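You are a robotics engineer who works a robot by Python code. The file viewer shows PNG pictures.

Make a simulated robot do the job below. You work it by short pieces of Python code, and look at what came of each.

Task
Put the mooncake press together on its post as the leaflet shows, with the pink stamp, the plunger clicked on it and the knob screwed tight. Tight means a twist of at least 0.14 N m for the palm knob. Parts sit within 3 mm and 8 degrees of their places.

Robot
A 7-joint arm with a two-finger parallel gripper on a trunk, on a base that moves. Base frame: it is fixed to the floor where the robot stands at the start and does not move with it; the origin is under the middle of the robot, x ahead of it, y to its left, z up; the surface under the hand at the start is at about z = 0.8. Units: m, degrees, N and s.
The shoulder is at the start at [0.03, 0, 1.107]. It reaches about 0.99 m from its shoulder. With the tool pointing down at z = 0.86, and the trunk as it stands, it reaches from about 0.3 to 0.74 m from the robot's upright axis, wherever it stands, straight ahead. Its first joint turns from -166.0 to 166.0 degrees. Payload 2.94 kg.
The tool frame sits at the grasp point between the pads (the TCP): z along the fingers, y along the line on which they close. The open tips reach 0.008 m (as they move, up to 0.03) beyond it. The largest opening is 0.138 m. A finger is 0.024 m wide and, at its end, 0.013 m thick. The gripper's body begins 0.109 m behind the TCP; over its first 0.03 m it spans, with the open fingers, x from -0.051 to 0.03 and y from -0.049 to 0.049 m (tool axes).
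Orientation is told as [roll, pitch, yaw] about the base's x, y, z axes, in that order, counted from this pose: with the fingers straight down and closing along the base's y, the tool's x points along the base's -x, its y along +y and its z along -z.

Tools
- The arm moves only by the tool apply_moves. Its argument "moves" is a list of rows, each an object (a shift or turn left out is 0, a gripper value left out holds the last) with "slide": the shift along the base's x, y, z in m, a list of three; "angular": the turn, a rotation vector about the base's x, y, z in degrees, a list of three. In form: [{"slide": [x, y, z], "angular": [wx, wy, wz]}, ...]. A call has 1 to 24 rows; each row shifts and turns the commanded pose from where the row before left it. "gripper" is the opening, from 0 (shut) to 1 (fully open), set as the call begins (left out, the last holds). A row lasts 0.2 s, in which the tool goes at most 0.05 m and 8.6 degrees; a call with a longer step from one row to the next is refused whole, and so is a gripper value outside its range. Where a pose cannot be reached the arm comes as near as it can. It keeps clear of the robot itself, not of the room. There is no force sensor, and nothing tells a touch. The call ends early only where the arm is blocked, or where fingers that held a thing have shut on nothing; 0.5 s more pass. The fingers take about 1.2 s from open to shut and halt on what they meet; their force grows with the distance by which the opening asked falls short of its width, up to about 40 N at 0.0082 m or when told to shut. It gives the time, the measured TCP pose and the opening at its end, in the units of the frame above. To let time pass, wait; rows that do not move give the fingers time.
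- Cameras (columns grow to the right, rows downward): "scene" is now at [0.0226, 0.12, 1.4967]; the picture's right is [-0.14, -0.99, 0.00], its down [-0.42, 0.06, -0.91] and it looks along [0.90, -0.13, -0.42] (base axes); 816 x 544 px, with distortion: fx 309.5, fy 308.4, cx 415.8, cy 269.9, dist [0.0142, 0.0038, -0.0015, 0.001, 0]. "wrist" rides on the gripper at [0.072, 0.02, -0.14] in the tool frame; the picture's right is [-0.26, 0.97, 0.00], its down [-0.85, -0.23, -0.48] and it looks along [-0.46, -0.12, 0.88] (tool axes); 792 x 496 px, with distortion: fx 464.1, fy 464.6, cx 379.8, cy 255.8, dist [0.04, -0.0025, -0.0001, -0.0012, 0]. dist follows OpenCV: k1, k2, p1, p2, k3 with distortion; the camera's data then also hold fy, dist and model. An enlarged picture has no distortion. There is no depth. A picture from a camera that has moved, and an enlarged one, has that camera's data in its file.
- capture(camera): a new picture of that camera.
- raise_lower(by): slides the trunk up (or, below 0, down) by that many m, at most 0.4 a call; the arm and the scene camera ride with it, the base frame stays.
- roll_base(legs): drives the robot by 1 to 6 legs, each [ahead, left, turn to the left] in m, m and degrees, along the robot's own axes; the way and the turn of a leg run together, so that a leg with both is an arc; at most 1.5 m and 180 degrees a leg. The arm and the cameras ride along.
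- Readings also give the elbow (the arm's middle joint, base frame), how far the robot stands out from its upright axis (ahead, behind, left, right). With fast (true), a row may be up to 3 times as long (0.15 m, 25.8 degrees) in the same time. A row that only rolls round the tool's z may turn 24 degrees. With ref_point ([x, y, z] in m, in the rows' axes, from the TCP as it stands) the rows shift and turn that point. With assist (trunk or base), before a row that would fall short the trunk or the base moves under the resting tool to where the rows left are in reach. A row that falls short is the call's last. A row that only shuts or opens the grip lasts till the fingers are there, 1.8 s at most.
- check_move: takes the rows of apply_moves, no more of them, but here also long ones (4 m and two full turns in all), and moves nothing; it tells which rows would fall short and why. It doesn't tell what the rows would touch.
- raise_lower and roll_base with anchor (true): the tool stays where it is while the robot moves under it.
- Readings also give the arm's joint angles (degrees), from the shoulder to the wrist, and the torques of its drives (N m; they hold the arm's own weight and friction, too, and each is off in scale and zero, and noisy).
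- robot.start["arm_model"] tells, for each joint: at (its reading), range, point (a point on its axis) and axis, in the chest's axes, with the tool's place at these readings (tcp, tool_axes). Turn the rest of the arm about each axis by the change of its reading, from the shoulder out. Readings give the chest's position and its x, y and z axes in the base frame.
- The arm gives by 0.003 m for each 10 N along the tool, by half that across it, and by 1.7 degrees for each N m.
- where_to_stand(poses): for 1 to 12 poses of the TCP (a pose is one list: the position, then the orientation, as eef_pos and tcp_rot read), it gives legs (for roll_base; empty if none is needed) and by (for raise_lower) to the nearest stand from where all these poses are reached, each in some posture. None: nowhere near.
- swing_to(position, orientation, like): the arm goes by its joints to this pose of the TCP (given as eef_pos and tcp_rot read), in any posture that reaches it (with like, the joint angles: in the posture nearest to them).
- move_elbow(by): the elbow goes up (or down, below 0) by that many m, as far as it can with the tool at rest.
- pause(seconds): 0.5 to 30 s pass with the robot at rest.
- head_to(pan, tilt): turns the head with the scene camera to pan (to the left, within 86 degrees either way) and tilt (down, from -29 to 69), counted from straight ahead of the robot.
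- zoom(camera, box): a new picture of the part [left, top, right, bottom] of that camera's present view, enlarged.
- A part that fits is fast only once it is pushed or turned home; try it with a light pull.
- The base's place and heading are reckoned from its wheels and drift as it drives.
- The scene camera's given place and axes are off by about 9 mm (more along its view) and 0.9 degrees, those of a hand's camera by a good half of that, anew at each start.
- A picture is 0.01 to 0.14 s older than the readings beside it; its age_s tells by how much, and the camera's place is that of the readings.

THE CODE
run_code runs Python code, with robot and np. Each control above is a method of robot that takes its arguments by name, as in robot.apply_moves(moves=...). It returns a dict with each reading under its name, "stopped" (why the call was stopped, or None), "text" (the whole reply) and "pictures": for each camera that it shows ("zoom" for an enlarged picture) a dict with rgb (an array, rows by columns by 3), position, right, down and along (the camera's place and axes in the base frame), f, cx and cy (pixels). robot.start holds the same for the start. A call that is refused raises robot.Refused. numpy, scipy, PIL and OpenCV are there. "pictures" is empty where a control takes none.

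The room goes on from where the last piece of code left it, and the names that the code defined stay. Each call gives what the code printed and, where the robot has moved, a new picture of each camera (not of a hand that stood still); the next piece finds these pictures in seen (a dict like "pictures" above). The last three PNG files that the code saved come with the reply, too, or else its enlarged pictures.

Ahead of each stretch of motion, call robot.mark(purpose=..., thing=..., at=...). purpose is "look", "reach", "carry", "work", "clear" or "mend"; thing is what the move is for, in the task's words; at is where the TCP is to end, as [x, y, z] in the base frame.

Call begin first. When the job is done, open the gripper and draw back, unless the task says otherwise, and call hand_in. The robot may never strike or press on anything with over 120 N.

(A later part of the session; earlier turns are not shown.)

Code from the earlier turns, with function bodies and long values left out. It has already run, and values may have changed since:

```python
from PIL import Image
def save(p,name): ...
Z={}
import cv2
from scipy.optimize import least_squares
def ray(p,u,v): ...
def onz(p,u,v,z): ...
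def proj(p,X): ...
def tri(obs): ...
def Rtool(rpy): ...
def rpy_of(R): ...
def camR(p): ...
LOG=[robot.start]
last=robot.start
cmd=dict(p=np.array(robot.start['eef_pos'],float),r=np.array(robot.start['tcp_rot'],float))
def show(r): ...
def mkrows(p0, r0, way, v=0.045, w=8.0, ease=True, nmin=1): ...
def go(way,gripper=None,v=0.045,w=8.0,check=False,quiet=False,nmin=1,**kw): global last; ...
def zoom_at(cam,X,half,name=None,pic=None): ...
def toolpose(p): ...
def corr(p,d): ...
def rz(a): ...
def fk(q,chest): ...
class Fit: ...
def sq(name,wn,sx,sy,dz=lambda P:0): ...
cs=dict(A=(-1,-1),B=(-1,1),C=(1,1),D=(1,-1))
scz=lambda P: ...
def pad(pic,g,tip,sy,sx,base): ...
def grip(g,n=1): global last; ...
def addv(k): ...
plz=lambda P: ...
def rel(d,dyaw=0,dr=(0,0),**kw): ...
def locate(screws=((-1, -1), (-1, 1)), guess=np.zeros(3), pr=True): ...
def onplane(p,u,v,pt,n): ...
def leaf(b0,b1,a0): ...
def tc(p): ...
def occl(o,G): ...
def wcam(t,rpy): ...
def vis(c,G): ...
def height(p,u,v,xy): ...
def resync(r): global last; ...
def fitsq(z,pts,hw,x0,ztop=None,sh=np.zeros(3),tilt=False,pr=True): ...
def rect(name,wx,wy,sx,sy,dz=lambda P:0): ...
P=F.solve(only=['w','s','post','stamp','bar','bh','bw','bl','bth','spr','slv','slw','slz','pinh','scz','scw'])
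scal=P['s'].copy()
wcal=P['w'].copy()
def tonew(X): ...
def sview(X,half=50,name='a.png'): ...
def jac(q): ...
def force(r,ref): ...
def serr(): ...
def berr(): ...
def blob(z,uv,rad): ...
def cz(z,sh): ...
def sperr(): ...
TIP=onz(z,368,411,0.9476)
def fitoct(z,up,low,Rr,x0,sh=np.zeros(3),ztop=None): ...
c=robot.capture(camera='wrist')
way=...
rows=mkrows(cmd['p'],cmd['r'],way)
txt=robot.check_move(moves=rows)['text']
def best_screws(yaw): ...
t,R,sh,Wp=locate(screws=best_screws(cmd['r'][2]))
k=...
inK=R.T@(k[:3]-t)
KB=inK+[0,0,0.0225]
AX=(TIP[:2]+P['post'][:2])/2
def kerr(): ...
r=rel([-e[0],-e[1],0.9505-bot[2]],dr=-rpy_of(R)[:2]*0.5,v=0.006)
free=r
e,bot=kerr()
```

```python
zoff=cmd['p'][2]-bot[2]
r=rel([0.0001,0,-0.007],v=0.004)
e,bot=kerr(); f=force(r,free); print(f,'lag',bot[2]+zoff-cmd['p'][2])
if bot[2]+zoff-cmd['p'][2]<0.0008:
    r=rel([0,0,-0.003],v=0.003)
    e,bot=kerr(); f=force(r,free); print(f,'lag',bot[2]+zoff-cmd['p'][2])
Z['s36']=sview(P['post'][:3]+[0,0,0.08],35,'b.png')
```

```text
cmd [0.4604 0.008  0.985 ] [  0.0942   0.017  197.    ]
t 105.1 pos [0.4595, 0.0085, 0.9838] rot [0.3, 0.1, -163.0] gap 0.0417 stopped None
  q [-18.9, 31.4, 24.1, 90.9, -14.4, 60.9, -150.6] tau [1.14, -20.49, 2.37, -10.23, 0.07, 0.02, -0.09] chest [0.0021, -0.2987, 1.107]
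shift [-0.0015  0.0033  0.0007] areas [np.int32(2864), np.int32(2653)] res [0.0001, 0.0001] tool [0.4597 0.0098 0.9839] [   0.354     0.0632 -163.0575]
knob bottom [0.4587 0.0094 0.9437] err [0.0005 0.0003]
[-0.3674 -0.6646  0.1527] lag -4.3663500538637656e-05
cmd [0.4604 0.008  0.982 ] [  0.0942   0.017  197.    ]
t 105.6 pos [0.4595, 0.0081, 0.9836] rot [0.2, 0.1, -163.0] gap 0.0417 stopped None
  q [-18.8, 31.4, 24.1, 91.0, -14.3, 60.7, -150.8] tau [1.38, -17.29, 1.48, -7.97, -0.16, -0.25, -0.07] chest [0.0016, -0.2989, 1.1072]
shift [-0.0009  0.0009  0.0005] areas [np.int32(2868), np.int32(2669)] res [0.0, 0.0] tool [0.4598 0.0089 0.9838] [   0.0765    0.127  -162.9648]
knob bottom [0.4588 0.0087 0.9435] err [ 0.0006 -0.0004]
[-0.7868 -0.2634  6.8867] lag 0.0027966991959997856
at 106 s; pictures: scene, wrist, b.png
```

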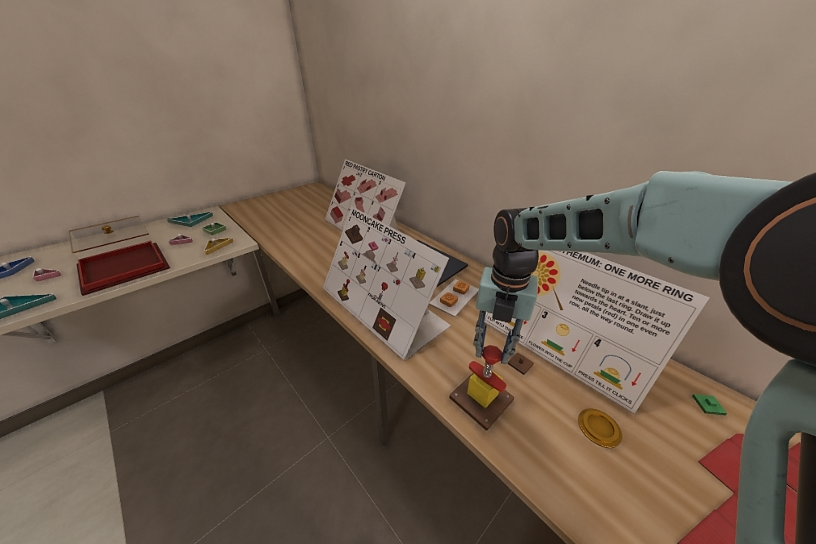

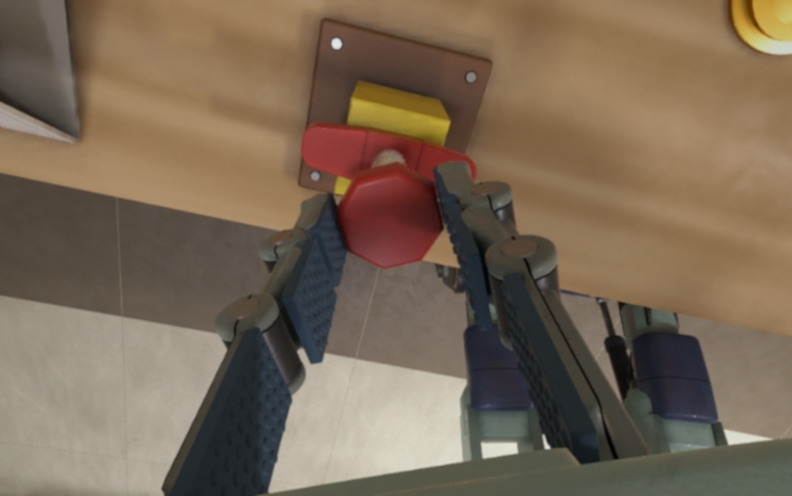

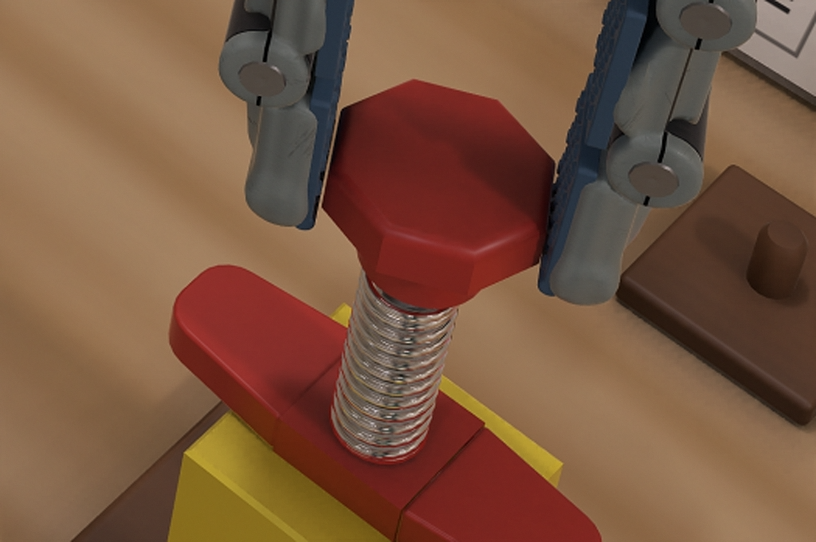

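```python
robot.mark(purpose='work',thing='palm knob',at=[0.458,0.009,0.979])
tau0=np.mean([l['joint torques'][6] for l in LOG]); print('j7 zero',tau0,np.std([l['joint torques'][6] for l in LOG]))
HIST=[(cmd['r'][2],bot[2],last['joint torques'][6]-tau0)]
def turn(da,dz=0,dxy=(0,0),step=8.3,loc=True):
    global last
    n=int(np.ceil(abs(da)/step)); rows=[]; y=cmd['r'][2]
    for i in range(n):
        y2=y+da/n
        s=-(Rtool([0,0,y2])-Rtool([0,0,y]))@inK+np.array([dxy[0],dxy[1],dz])/n
        rows.append(dict(slide=[float(a) for a in s],angular=[0,0,float(da/n)])); cmd['p']=cmd['p']+s; y=y2
    cmd['r'][2]=y
    r=robot.apply_moves(moves=rows); last=r; LOG.append(r)
    t,R,sh,Wp=locate(screws=best_screws(y),pr=False); bot=t+R@KB; e=bot[:2]-AX
    wrap=lambda a:(a+180)%360-180
    tq=r['joint torques'][6]-tau0
    print('t %.1f yaw cmd %.1f lagyaw %.2f %.2f j7 %.1f tq %.2f | knob z %.4f (sh %s) err %s lagz %.4f'%(r['time_s'],y,wrap(r['tcp_rot'][2]-y),wrap(rpy_of(R)[2]-y),r['joint angles'][6],tq,bot[2],sh,e,bot[2]+zoff-cmd['p'][2]),r['stopped'],'F',force(r,free).round(1))
    HIST.append((y,bot[2],tq)); return e,bot,tq
e,bot,tq=turn(-49,0,(-0.0003,0.0002))
save(robot.zoom(camera='wrist',box=[250,50,550,290])['pictures']['zoom'],'a.png')
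```

```text
j7 zero -0.05390625 0.031603855950461175
t 107.2 yaw cmd 148.0 lagyaw 0.10 0.09 j7 -106.3 tq 0.01 | knob z 0.9435 (sh [-0.0009  0.0028  0.0013]) err [0.0007 0.    ] lagz 0.0028 None F [-0.4  0.   5.5]
at 107 s; pictures: scene, wrist, a.png
```

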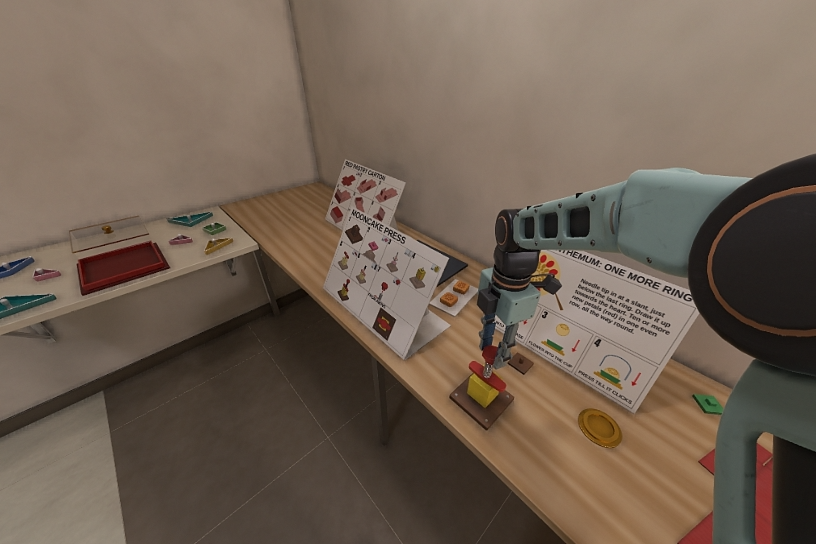

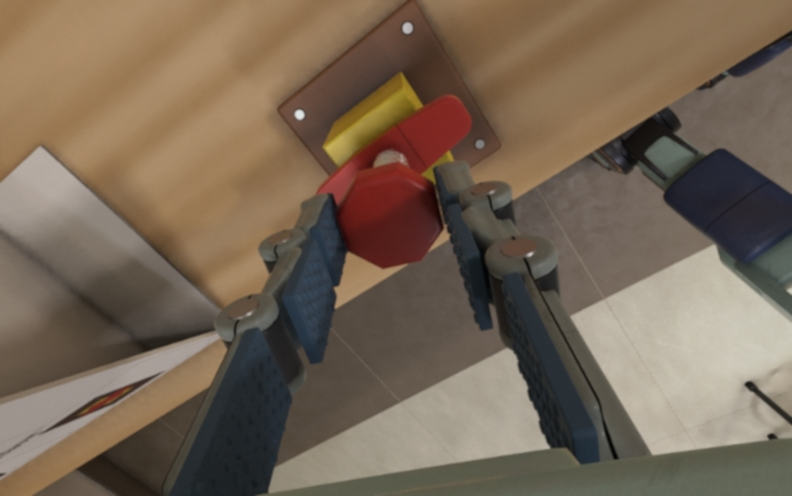

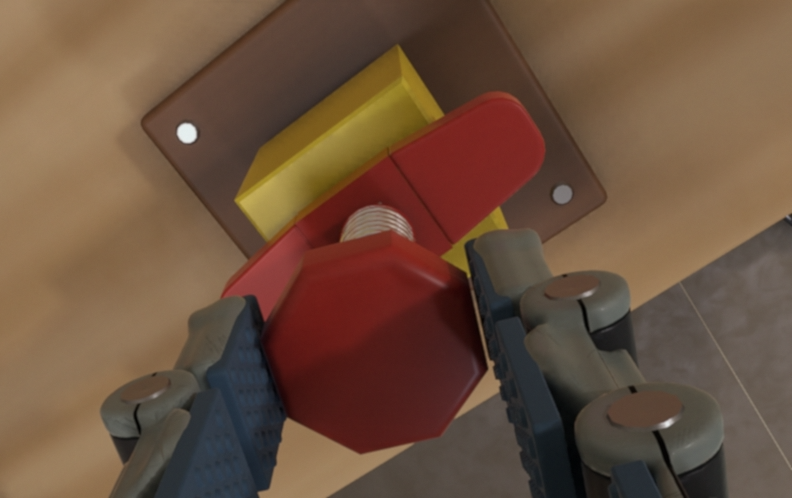

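```python
e,bot,tq=turn(-66,0,-e*0.5)
if abs(tq)<0.09 and bot[2]>0.9415:
    e,bot,tq=turn(-66,min(0,(bot[2]+zoff-0.0026)-cmd['p'][2]),-e*0.5)
save(robot.zoom(camera='wrist',box=[250,50,550,290])['pictures']['zoom'],'a.png')
sview(P['post'][:3]+[0,0,0.06],50,'b.png');
```

```text
t 109.1 yaw cmd 82.0 lagyaw 0.30 0.26 j7 -46.7 tq 0.02 | knob z 0.9431 (sh [-0.      0.001   0.0005]) err [ 0.0007 -0.0002] lagz 0.0024 None F [-1.6  0.6  6.3]
t 111.1 yaw cmd 16.0 lagyaw -0.00 -0.01 j7 13.6 tq 0.03 | knob z 0.9428 (sh [0.0009 0.0015 0.0005]) err [ 0.0001 -0.0003] lagz 0.0023 None F [-1.6  0.9  5.8]
at 111 s; pictures: scene, wrist, a.png, b.png
```

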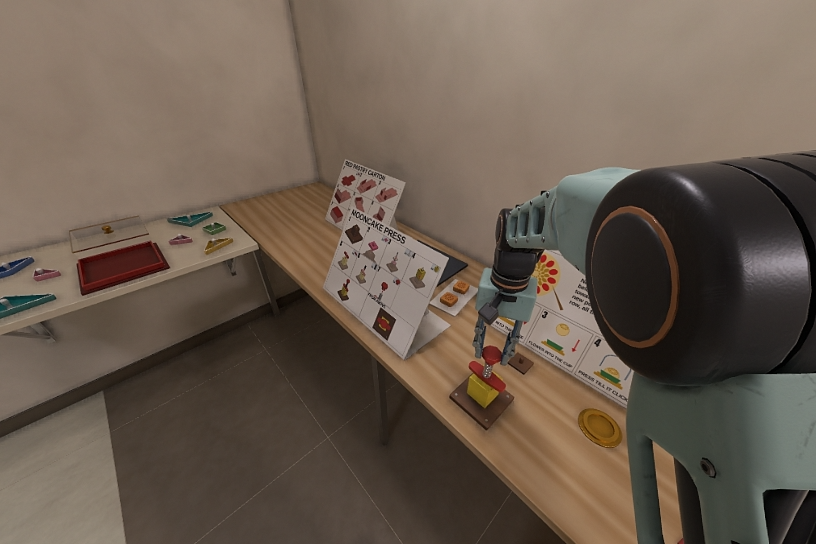

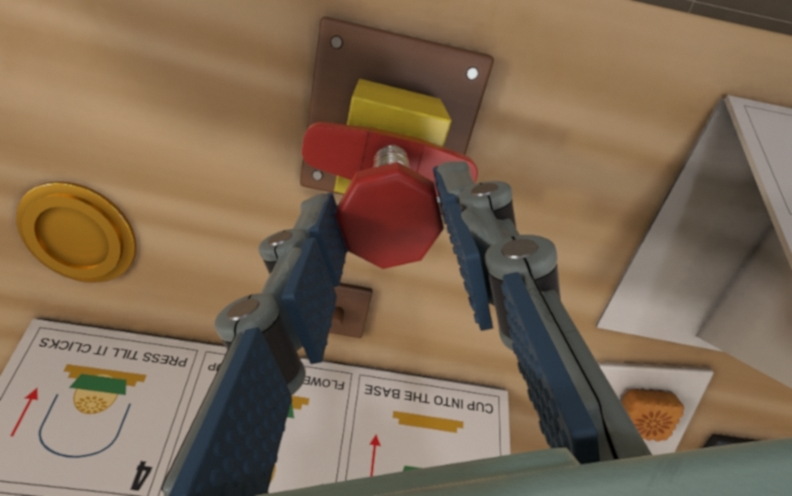

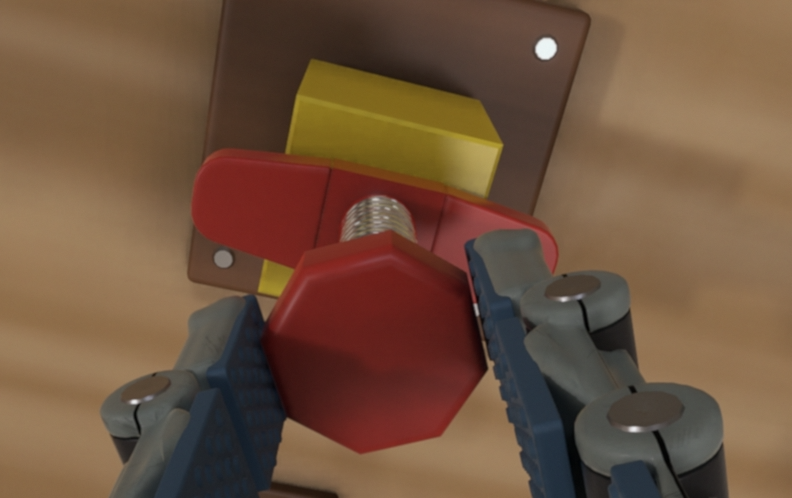

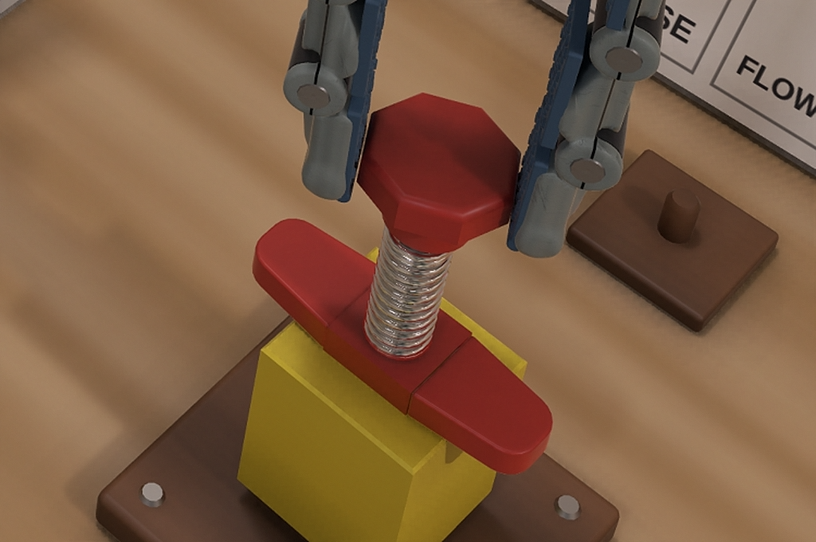

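```python
print([l for l in last['text'].split('\n') if 'allow' in l])
e,bot,tq=turn(-157,-0.0006,-e*0.5)
print([l for l in last['text'].split('\n') if 'allow' in l], last['joint angles'])
save(robot.zoom(camera='wrist',box=[250,50,550,290])['pictures']['zoom'],'a.png')
sview(P['post'][:3]+[0,0,0.06],50,'b.png');
```

```text
["joints allow a turn about the tool's z of: [190.0, -230.0]"]
t 115.3 yaw cmd -141.0 lagyaw -0.40 -0.38 j7 154.2 tq 0.04 | knob z 0.9422 (sh [-0.002   0.0013  0.0009]) err [-0.0008  0.0003] lagz 0.0023 None F [-2.4  5.7  3.4]
["joints allow a turn about the tool's z of: [40.0, -360.0]"] [-70.0, 38.1, -49.0, 91.6, 31.0, 64.5, 154.2]
at 115 s; pictures: scene, wrist, a.png, b.png
```

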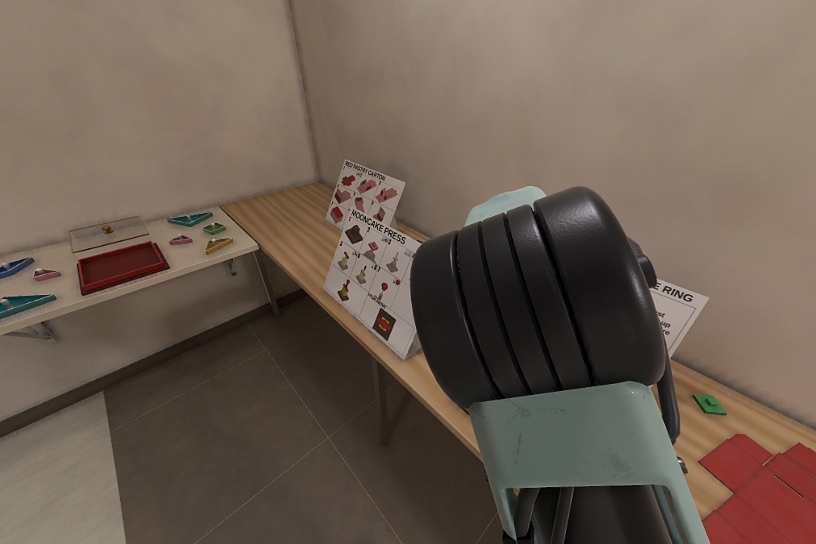

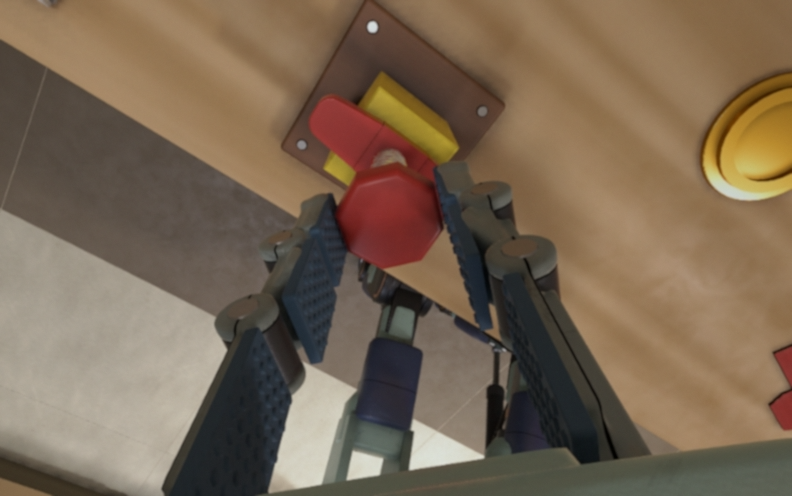

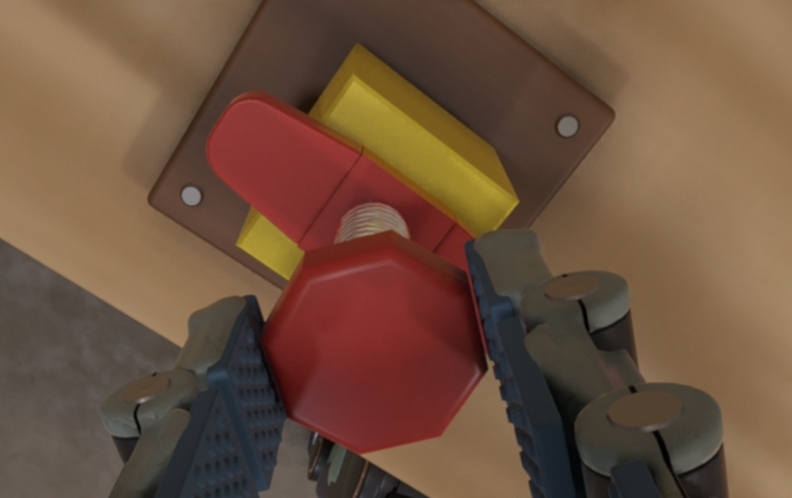

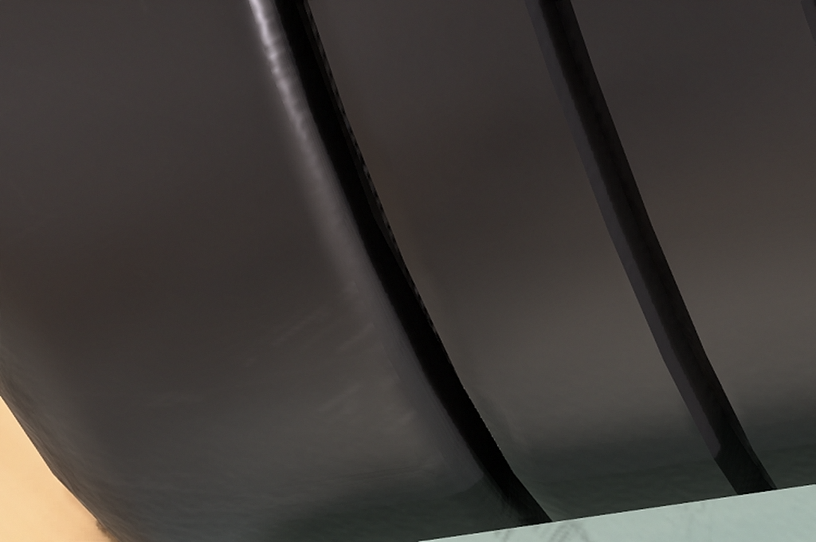

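```python
def roll(da,first=None,step=23.0):
    n=int(np.ceil(abs(da)/step)); ax=-Rtool(last['tcp_rot'])[:,2]
    return ([] if first is None else [first])+[dict(angular=[0,0,float(da/n)]) for i in range(n)]
def rewind(e,bot,da=315):
    global last,inK,KB
    up=float(bot[2]+zoff-cmd['p'][2])
    r=robot.apply_moves(moves=[dict(slide=[0,0,up]),{}],gripper=0.42); cmd['p'][2]+=up; show(r)
    assert r['finger_gap']>0.047
    s=Rtool([0,0,cmd['r'][2]])@inK; s[2]=0
    rows=roll(da-8,dict(slide=[float(a) for a in s],angular=[0,0,8]))
    r=robot.apply_moves(moves=rows); last=r; LOG.append(r); cmd['p']=cmd['p']+s; cmd['r'][2]+=da; show(r)
    inK=np.array([0,0,inK[2]]); KB=np.array([0,0,KB[2]])
print(robot.check_move(moves=roll(315))['text'])
rewind(e,bot)
t,R,sh,Wp=locate(screws=best_screws(cmd['r'][2]))
Z['w37']=robot.zoom(camera='wrist',box=[270,135,510,285])['pictures']['zoom']; save(Z['w37'],'a.png')
sview(P['post'][:3]+[0,0,0.06],50,'b.png');
Image.fromarray(Z['s34']['rgb'][70:310,330:570]).resize((960,960),Image.LANCZOS).save('c.png')
```

```text
every row is in reach
t 115.8 pos [0.4587, 0.008, 0.983] rot [0.2, 0.2, -140.9] gap 0.0575 stopped None
  q [-70.0, 38.0, -49.0, 91.7, 30.9, 64.5, 153.9] tau [0.64, -19.54, -5.96, -8.81, -0.02, -0.05, -0.07] chest [0.0013, -0.2983, 1.1085]
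t 119.3 pos [0.4586, 0.0072, 0.9836] rot [0.1, 0.3, 174.0] gap 0.0575 stopped None
  q [-22.8, 30.4, 18.8, 91.6, -11.2, 59.7, -129.8] tau [0.54, -19.56, 1.22, -9.53, -0.02, -0.05, 0.0] chest [0.0012, -0.2982, 1.1081]
shift [-0.0014  0.0008 -0.0007] areas [np.int32(2957), np.int32(2673)] res [0.0, 0.0] tool [0.4574 0.0106 0.9828] [  0.0963   0.4643 174.038 ]
at 119 s; pictures: scene, wrist, a.png, b.png, c.png
```

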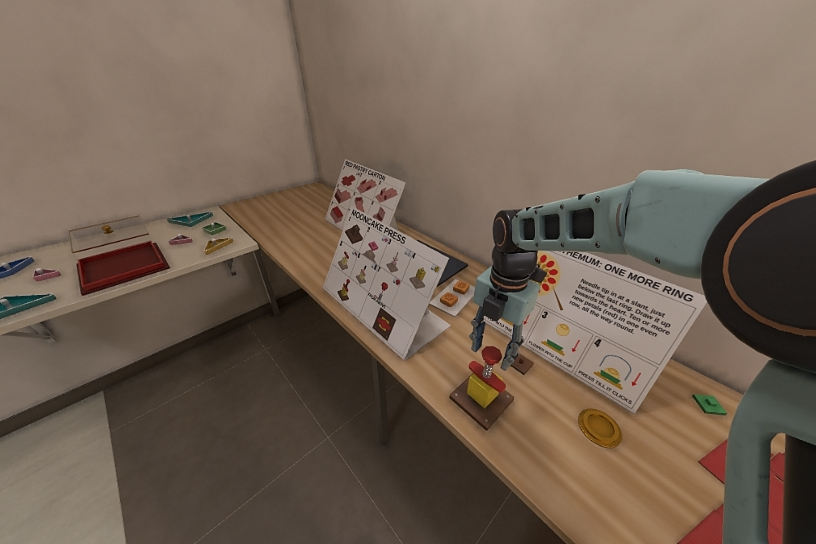

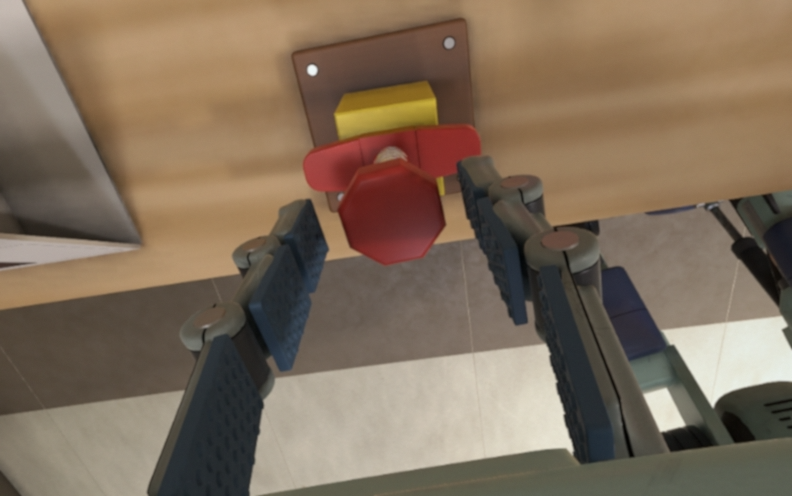

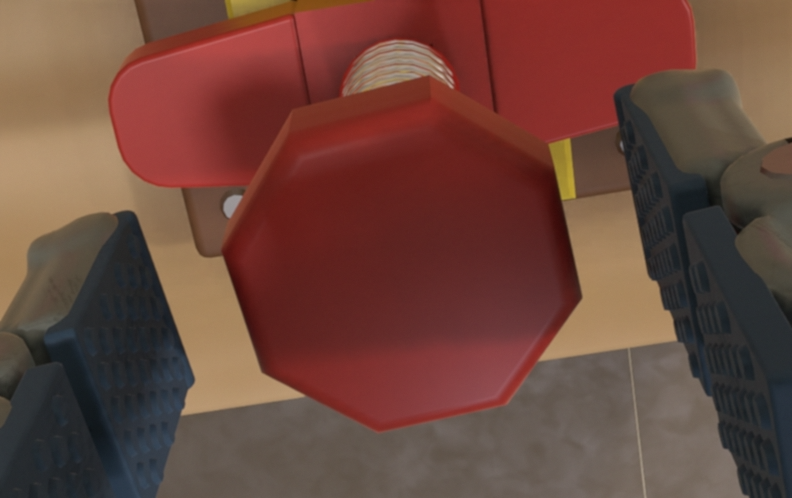

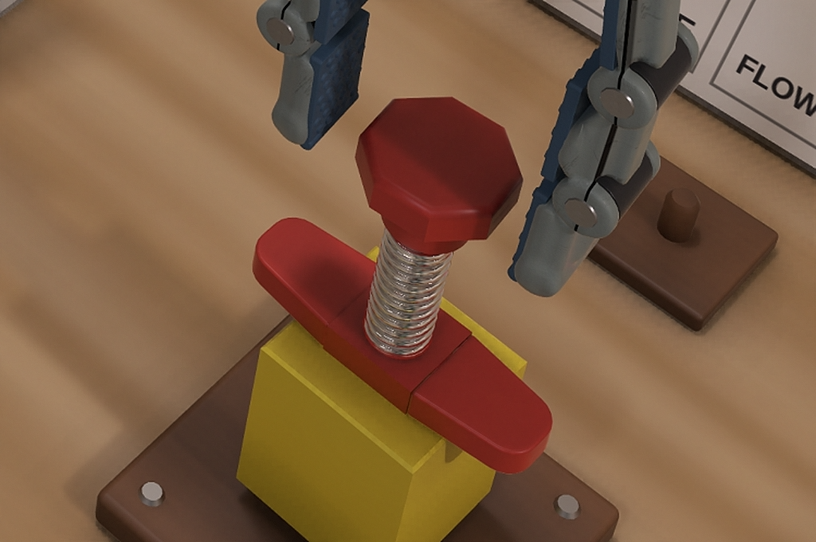

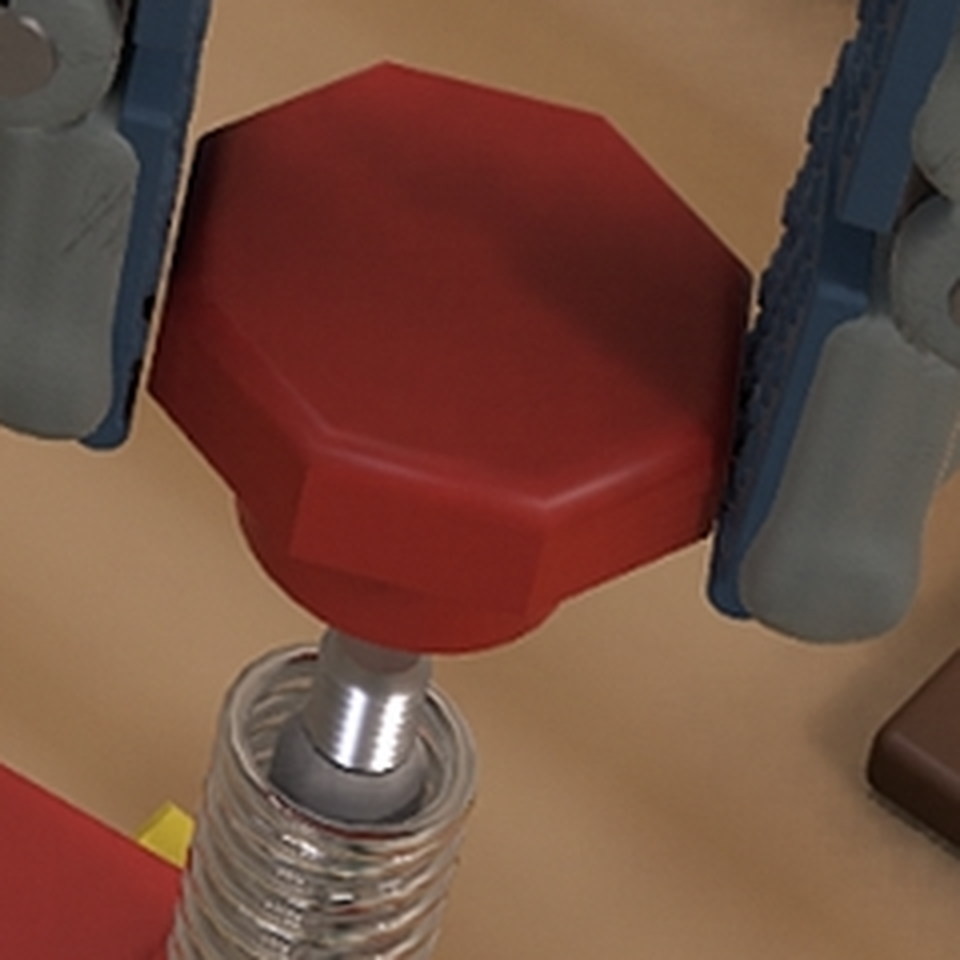

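```python
cv=lambda pts:[(330+x/4-0.375,70+y/4-0.375) for x,y in pts]
zs=corr(Z['s34'],scal)
lowv=np.array([onz(zs,u,v,0.9766) for u,v in cv([(147,388),(290,553),(525,616),(710,533)])])
def circ(Pn,r0=None):
    so=least_squares(lambda x:np.linalg.norm(Pn[:,:2]-x[:2],axis=1)-(x[2] if r0 is None else r0),[Pn[:,0].mean()+0.008,Pn[:,1].mean()+0.003,0.01],x_scale=0.001); return so.x
c=circ(lowv,0.021); print(c); zs['position']=zs['position']+np.r_[np.array([0.4572,0.009])-c[:2],0]
for name,pts,ax,r0 in [('neck',[(237,510),(270,580),(330,628),(440,655),(520,638),(558,605)],[0.4572,0.009],None),('thread',[(303,735),(330,762),(360,773),(400,765),(420,740)],TIP[:2],0.004)]:
    best=min(((np.linalg.norm(circ(np.array([onz(zs,u,v,zz) for u,v in cv(pts)]),r0)[:2]-ax),zz) for zz in np.arange(0.93,0.975,0.0002)))
    print(name,best,circ(np.array([onz(zs,u,v,best[1]) for u,v in cv(pts)])))
k=fitoct(Z['w37'],[(221,251),(261,372),(380,432),(506,404),(582,297),(553,166)],[(293,109),(429,76),(548,144)],0.021,[t[0],t[1],t[2]-0.018,174],sh=sh); print(R.T@(k[:3]-t), k[:2]-t[:2],k[:2]-AX)
```

```text
[0.4582 0.0076 0.01  ]
neck (np.float64(0.00010976608856331209), np.float64(0.9609999999999966)) [0.4571 0.0091 0.0119]
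thread (np.float64(6.666658516101781e-05), np.float64(0.9365999999999993)) [0.4589 0.0094 0.0044]
oct [  0.4572   0.0096   0.9641 174.1573   0.0085   0.021 ] [-0.3 -0.6  0.4 -0.1 -1.9 -0.1  1.7 -1.4  0.5 -0.3  1.1  2.2 -0.4  1.1 -0.6 -0.9 -0.6 -0.2]
[-0.0002  0.0009  0.0187] [-0.0001 -0.001 ] [-0.001   0.0005]
at 119 s; pictures: none, as the robot has not moved
```

```python
def status():
    r=last; y=cmd['r'][2]
    t,R,sh,Wp=locate(screws=best_screws(y),pr=False); bot=t+R@KB; e=bot[:2]-AX
    wrap=lambda a:(a+180)%360-180
    tq=r['joint torques'][6]-tau0
    print('t %.1f gap %.4f yaw cmd %.1f lagyaw %.2f %.2f rp %s j7 %.1f tq %.2f | knob z %.4f err %s lagz %.4f'%(r['time_s'],r['finger_gap'],y,wrap(r['tcp_rot'][2]-y),wrap(rpy_of(R)[2]-y),rpy_of(R)[:2].round(2),r['joint angles'][6],tq,bot[2],e,bot[2]+zoff-cmd['p'][2]),r['stopped'])
    HIST.append((y,bot[2],tq)); return e,bot,tq
def do(rows,**kw):
    global last
    r=robot.apply_moves(moves=rows,**kw); last=r; LOG.append(r)
    for x in rows:
        cmd['p']=cmd['p']+np.array(x.get('slide',[0,0,0])); cmd['r'][2]+=x.get('angular',[0,0,0])[2]
    return r
fl=lambda v:[float(a) for a in v]
tilt=np.cross(R[:,2],[0,0,-1]); tilt=np.degrees(tilt)*0.5; print(tilt)
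do([dict(slide=[0.0005,-0.0011,-0.0004],angular=fl([tilt[0],tilt[1],0])),{},{}],gripper=0.288)
inK=np.array([0,0,0.018]); KB=inK+[0,0,0.0225]
e,bot,tq=status()
if last['finger_gap']<0.043:
    do(roll(-307,dict(slide=fl([-e[0]*0.5,-e[1]*0.5,-0.0016]),angular=[0,0,-8]),step=20))
    e,bot,tq=status()
Z['w38']=robot.zoom(camera='wrist',box=[270,135,510,285])['pictures']['zoom']; save(Z['w38'],'a.png')
```

```text
[0.072  0.2259 0.    ]
t 120.0 gap 0.0417 yaw cmd 174.0 lagyaw 0.30 0.18 rp [-0.14 -0.37] j7 -130.7 tq -0.01 | knob z 0.9424 err [-0.0002 -0.0003] lagz 0.0005 None
t 123.8 gap 0.0417 yaw cmd -141.0 lagyaw -0.30 -0.17 rp [-0.27 -0.18] j7 153.8 tq 0.02 | knob z 0.9412 err [-0.     -0.0002] lagz 0.0010 None
at 124 s; pictures: scene, wrist, a.png
```

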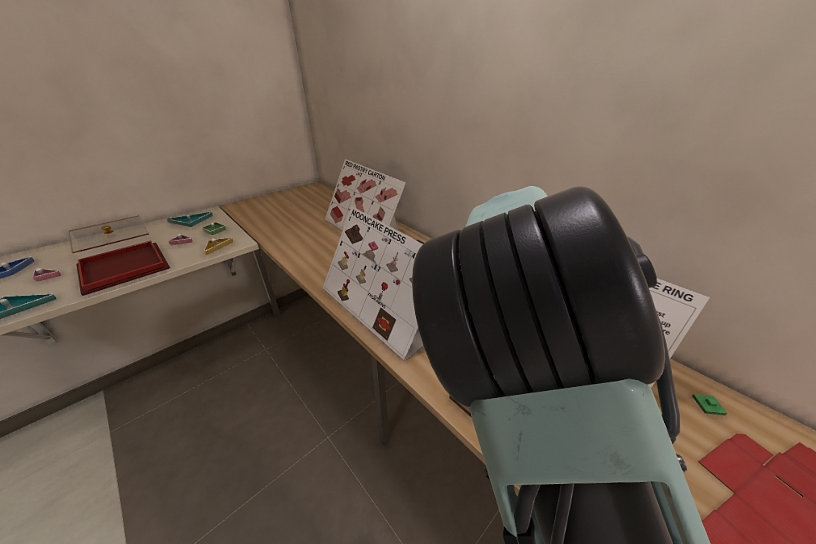

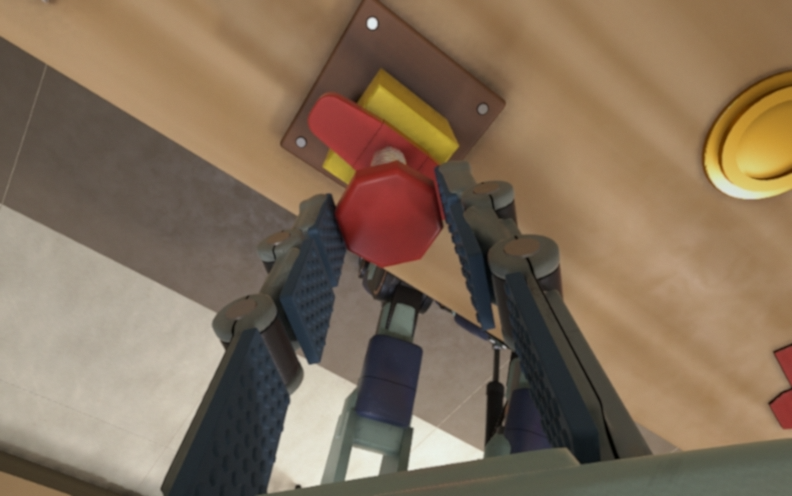

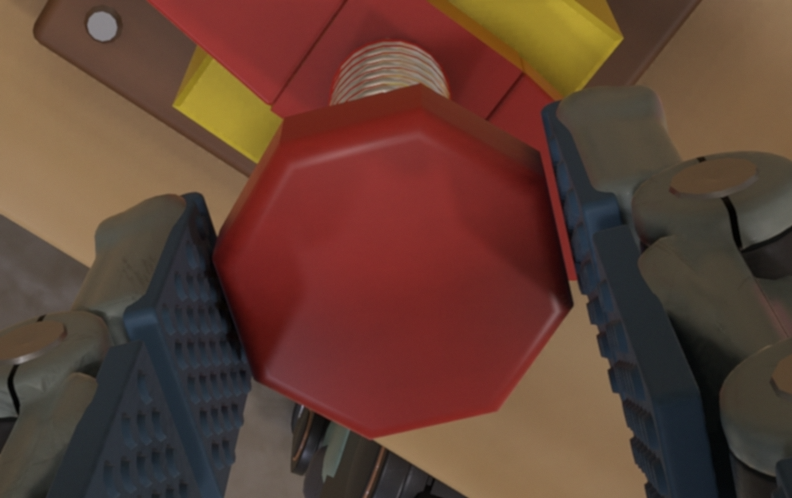

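```python
def rewind(e,bot,da=315):
    up=float(bot[2]+zoff-cmd['p'][2])
    do([dict(slide=[0,0,up]),{}],gripper=0.40)
    assert last['finger_gap']>0.047
    do(roll(da)); return status()
def regrip(e,g=0.288):
    do([dict(slide=fl([-e[0]*0.7,-e[1]*0.7,-0.0003])),{},{}],gripper=g); return status()
e,bot,tq=rewind(e,bot)
Z['s39']=sview(P['post'][:3]+[0,0,0.06],50,'b.png')
e,bot,tq=regrip(e)
assert last['finger_gap']<0.043
do(roll(-307,dict(slide=fl([-e[0]*0.5,-e[1]*0.5,-0.0016]),angular=[0,0,-8]),step=20))
e,bot,tq=status()
Z['w39']=robot.zoom(camera='wrist',box=[270,135,510,285])['pictures']['zoom']; save(Z['w39'],'a.png')
```

```text
t 127.7 gap 0.0549 yaw cmd 174.0 lagyaw 0.00 0.07 rp [-0.05 -0.04] j7 -130.5 tq -0.03 | knob z 0.9427 err [-0.001  -0.0009] lagz 0.0014 None
t 129.0 gap 0.0415 yaw cmd 174.0 lagyaw 0.10 0.29 rp [ 0.06 -0.07] j7 -130.6 tq 0.01 | knob z 0.9426 err [-0.0003 -0.0003] lagz 0.0017 None
t 132.9 gap 0.0415 yaw cmd -141.0 lagyaw -0.40 -0.33 rp [-0.21 -0.06] j7 153.3 tq -0.05 | knob z 0.9406 err [ 0.0007 -0.0002] lagz 0.0012 None
at 133 s; pictures: scene, wrist, b.png, a.png
```

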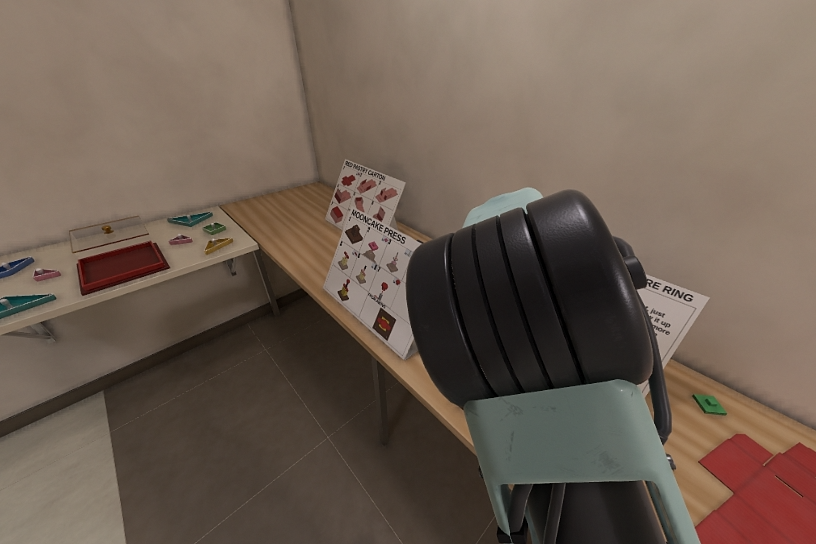

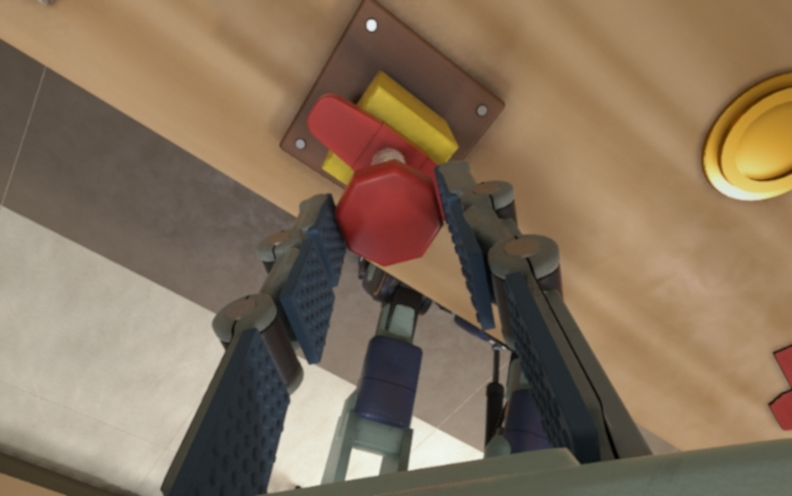

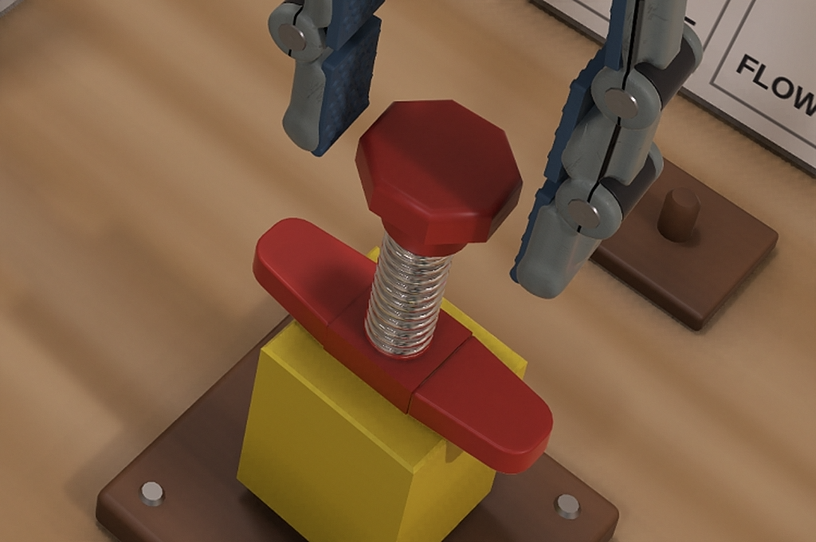

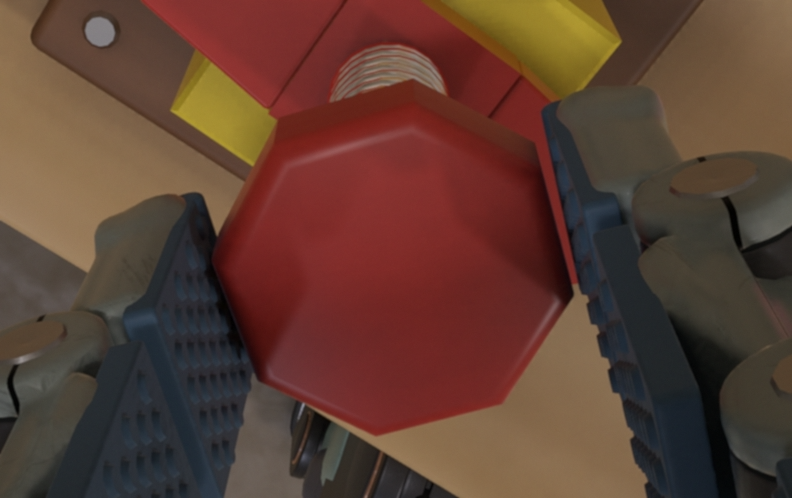

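```python
t,R,sh,Wp=locate(screws=best_screws(cmd['r'][2]),pr=False)
k=fitoct(Z['w39'],[(212,261),(256,381),(377,435),(501,404),(573,295)],[(278,118),(413,79),(535,142)],0.021,[t[0],t[1],t[2]-0.018,-141],sh=sh); print('in hand',R.T@(k[:3]-t),k[3]-rpy_of(R)[2],'bottom',k[2]-0.0225)
zc=cz(Z['w39'],sh); a=onz(zc,170,111,0.881); b_=onz(zc,621,41,0.881); print('sleeve',(a+b_)/2,np.degrees(np.arctan2(*(b_-a)[1::-1]))%90-45-90,np.linalg.norm(a-b_))
zoff-=0.0008
e,bot,tq=rewind(e,bot)
Z['s40']=sview(P['post'][:3]+[0,0,0.06],50,'b.png')
```

```text
oct [   0.4583    0.0087    0.9621 -139.1832    0.0089    0.021 ] [-0.7  0.2  0.7 -1.1 -1.8  0.8  2.2 -1.   0.6  0.7  0.8 -0.1 -0.6 -0.3 -1.2  0.9]
in hand [-0.0006 -0.0003  0.0189] 2.149503519875367 bottom 0.9396418655003933
sleeve [0.4579 0.009  0.881 ] -101.92065887936491 0.07386159243758485
t 136.9 gap 0.0546 yaw cmd 174.0 lagyaw 0.20 0.15 rp [ 0.03 -0.23] j7 -130.1 tq -0.01 | knob z 0.9405 err [0.0004 0.0006] lagz -0.0000 None
at 137 s; pictures: scene, wrist, b.png
```

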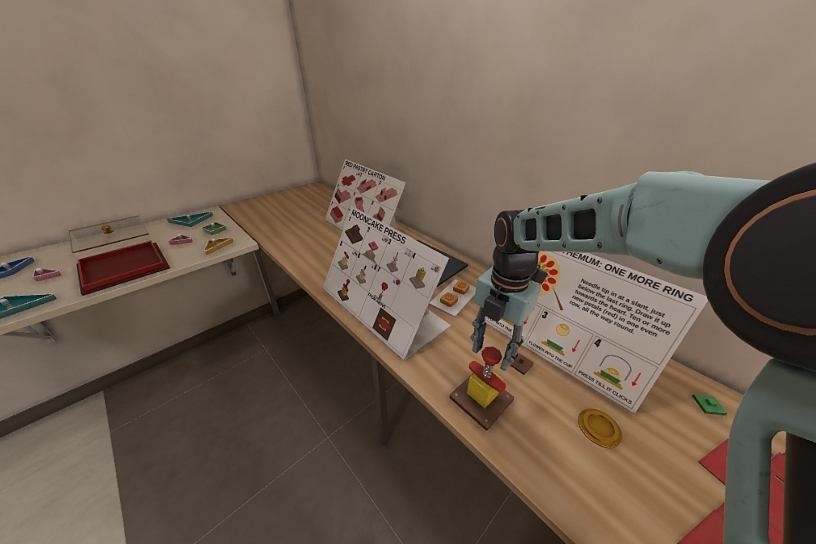

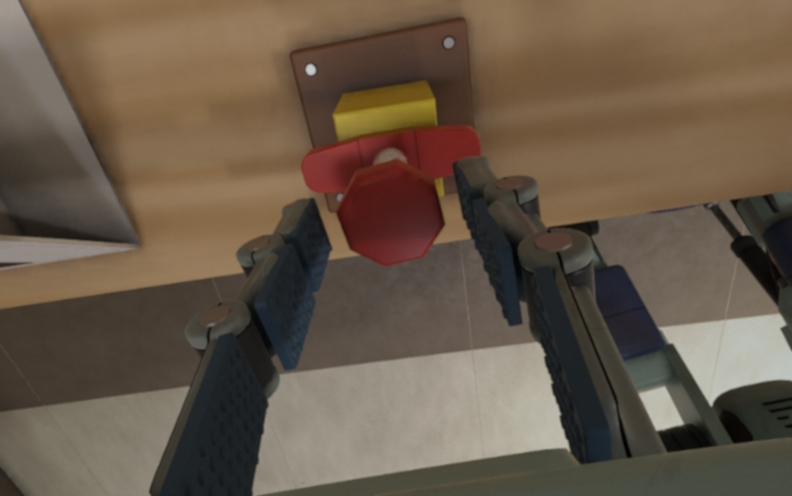

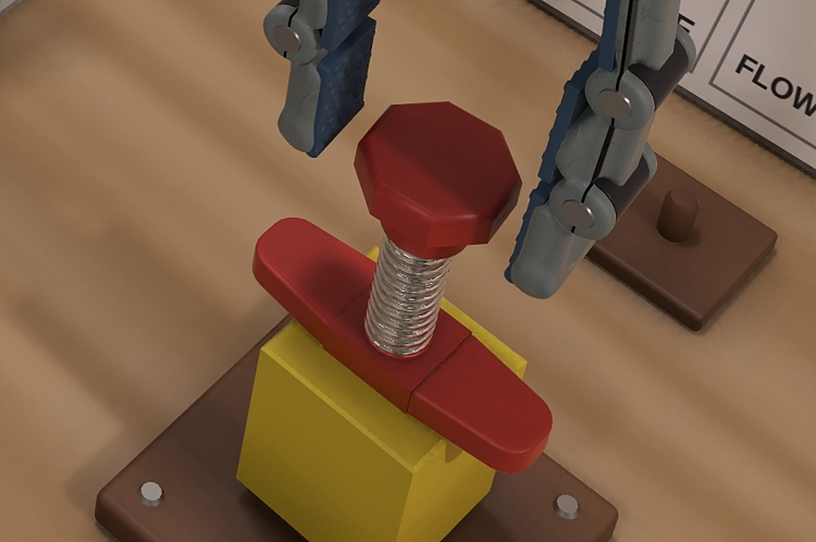

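```python
def knobangle(name=None):
    z=robot.zoom(camera='wrist',box=[270,135,510,285])['pictures']['zoom']
    if name: save(z,name)
    t,R=toolpose(z); zc=corr(z,wcal); im=cv2.GaussianBlur(z['rgb'].astype(float),(0,0),0.8)
    pts=[]
    for u in range(275,560,5):
        g=im[280:490,u,1]; red=g/im[280:490,u,0]<0.58
        i=np.argmax(~red)
        if i>0: o,d=ray(zc,u,280+i-0.5); o=R.T@(o-t); d=R.T@d; pts.append((o+d*(0.0185-o[2])/d[2])[:2])
    pts=np.array(pts)
    def res(x):
        a=np.radians(x[2]+45*np.arange(8)); return (((pts-x[:2])@np.array([np.cos(a),np.sin(a)])).max(1)-0.0194)*1e3
    so=min((least_squares(res,[0,0,a0],x_scale=[.001,.001,1],loss='soft_l1',f_scale=0.1) for a0 in (0,15,30)),key=lambda s:s.cost)
    ang=(-so.x[2]+22.5)%45-22.5
    print('   knob in hand: xy',so.x[:2],'yaw %.1f'%ang,'res %.2f'%np.median(np.abs(so.fun))); return ang
e,bot,tq=regrip(e); a0=knobangle()
assert last['finger_gap']<0.043
for i in range(3):
    do(roll(-97,dict(slide=fl([-e[0]*0.5,-e[1]*0.5,-0.0006]),angular=[0,0,-8]),step=17))
    e,bot,tq=status(); a=knobangle('a.png')
    if abs((a-a0+22.5)%45-22.5)>3 or tq>0.11: break
    a0=a
sview(P['post'][:3]+[0,0,0.06],50,'b.png');
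```

```text
t 137.8 gap 0.0421 yaw cmd 174.0 lagyaw 0.30 0.17 rp [ 0.02 -0.23] j7 -130.1 tq 0.03 | knob z 0.9406 err [0.0004 0.0004] lagz 0.0004 None
   knob in hand: xy [-0.0004 -0.0002] yaw 1.5 res 0.08
t 139.8 gap 0.0421 yaw cmd 69.0 lagyaw -0.20 -0.17 rp [ 0.14 -0.13] j7 -35.0 tq 0.07 | knob z 0.9402 err [ 0.0005 -0.0004] lagz 0.0005 None
   knob in hand: xy [-0.0004 -0.0002] yaw 1.4 res 0.06
t 141.6 gap 0.0421 yaw cmd -36.0 lagyaw -0.10 0.03 rp [ 0.2  -0.18] j7 60.6 tq 0.08 | knob z 0.9399 err [-0.0003  0.    ] lagz 0.0009 None
   knob in hand: xy [-0.0004 -0.0003] yaw 1.9 res 0.05
t 143.5 gap 0.0421 yaw cmd -141.0 lagyaw -0.20 -0.22 rp [ 0.01 -0.19] j7 153.7 tq 0.01 | knob z 0.9392 err [-0.0002 -0.0001] lagz 0.0007 None
   knob in hand: xy [-0.0006 -0.0003] yaw 2.4 res 0.05
at 143 s; pictures: scene, wrist, a.png, b.png
```

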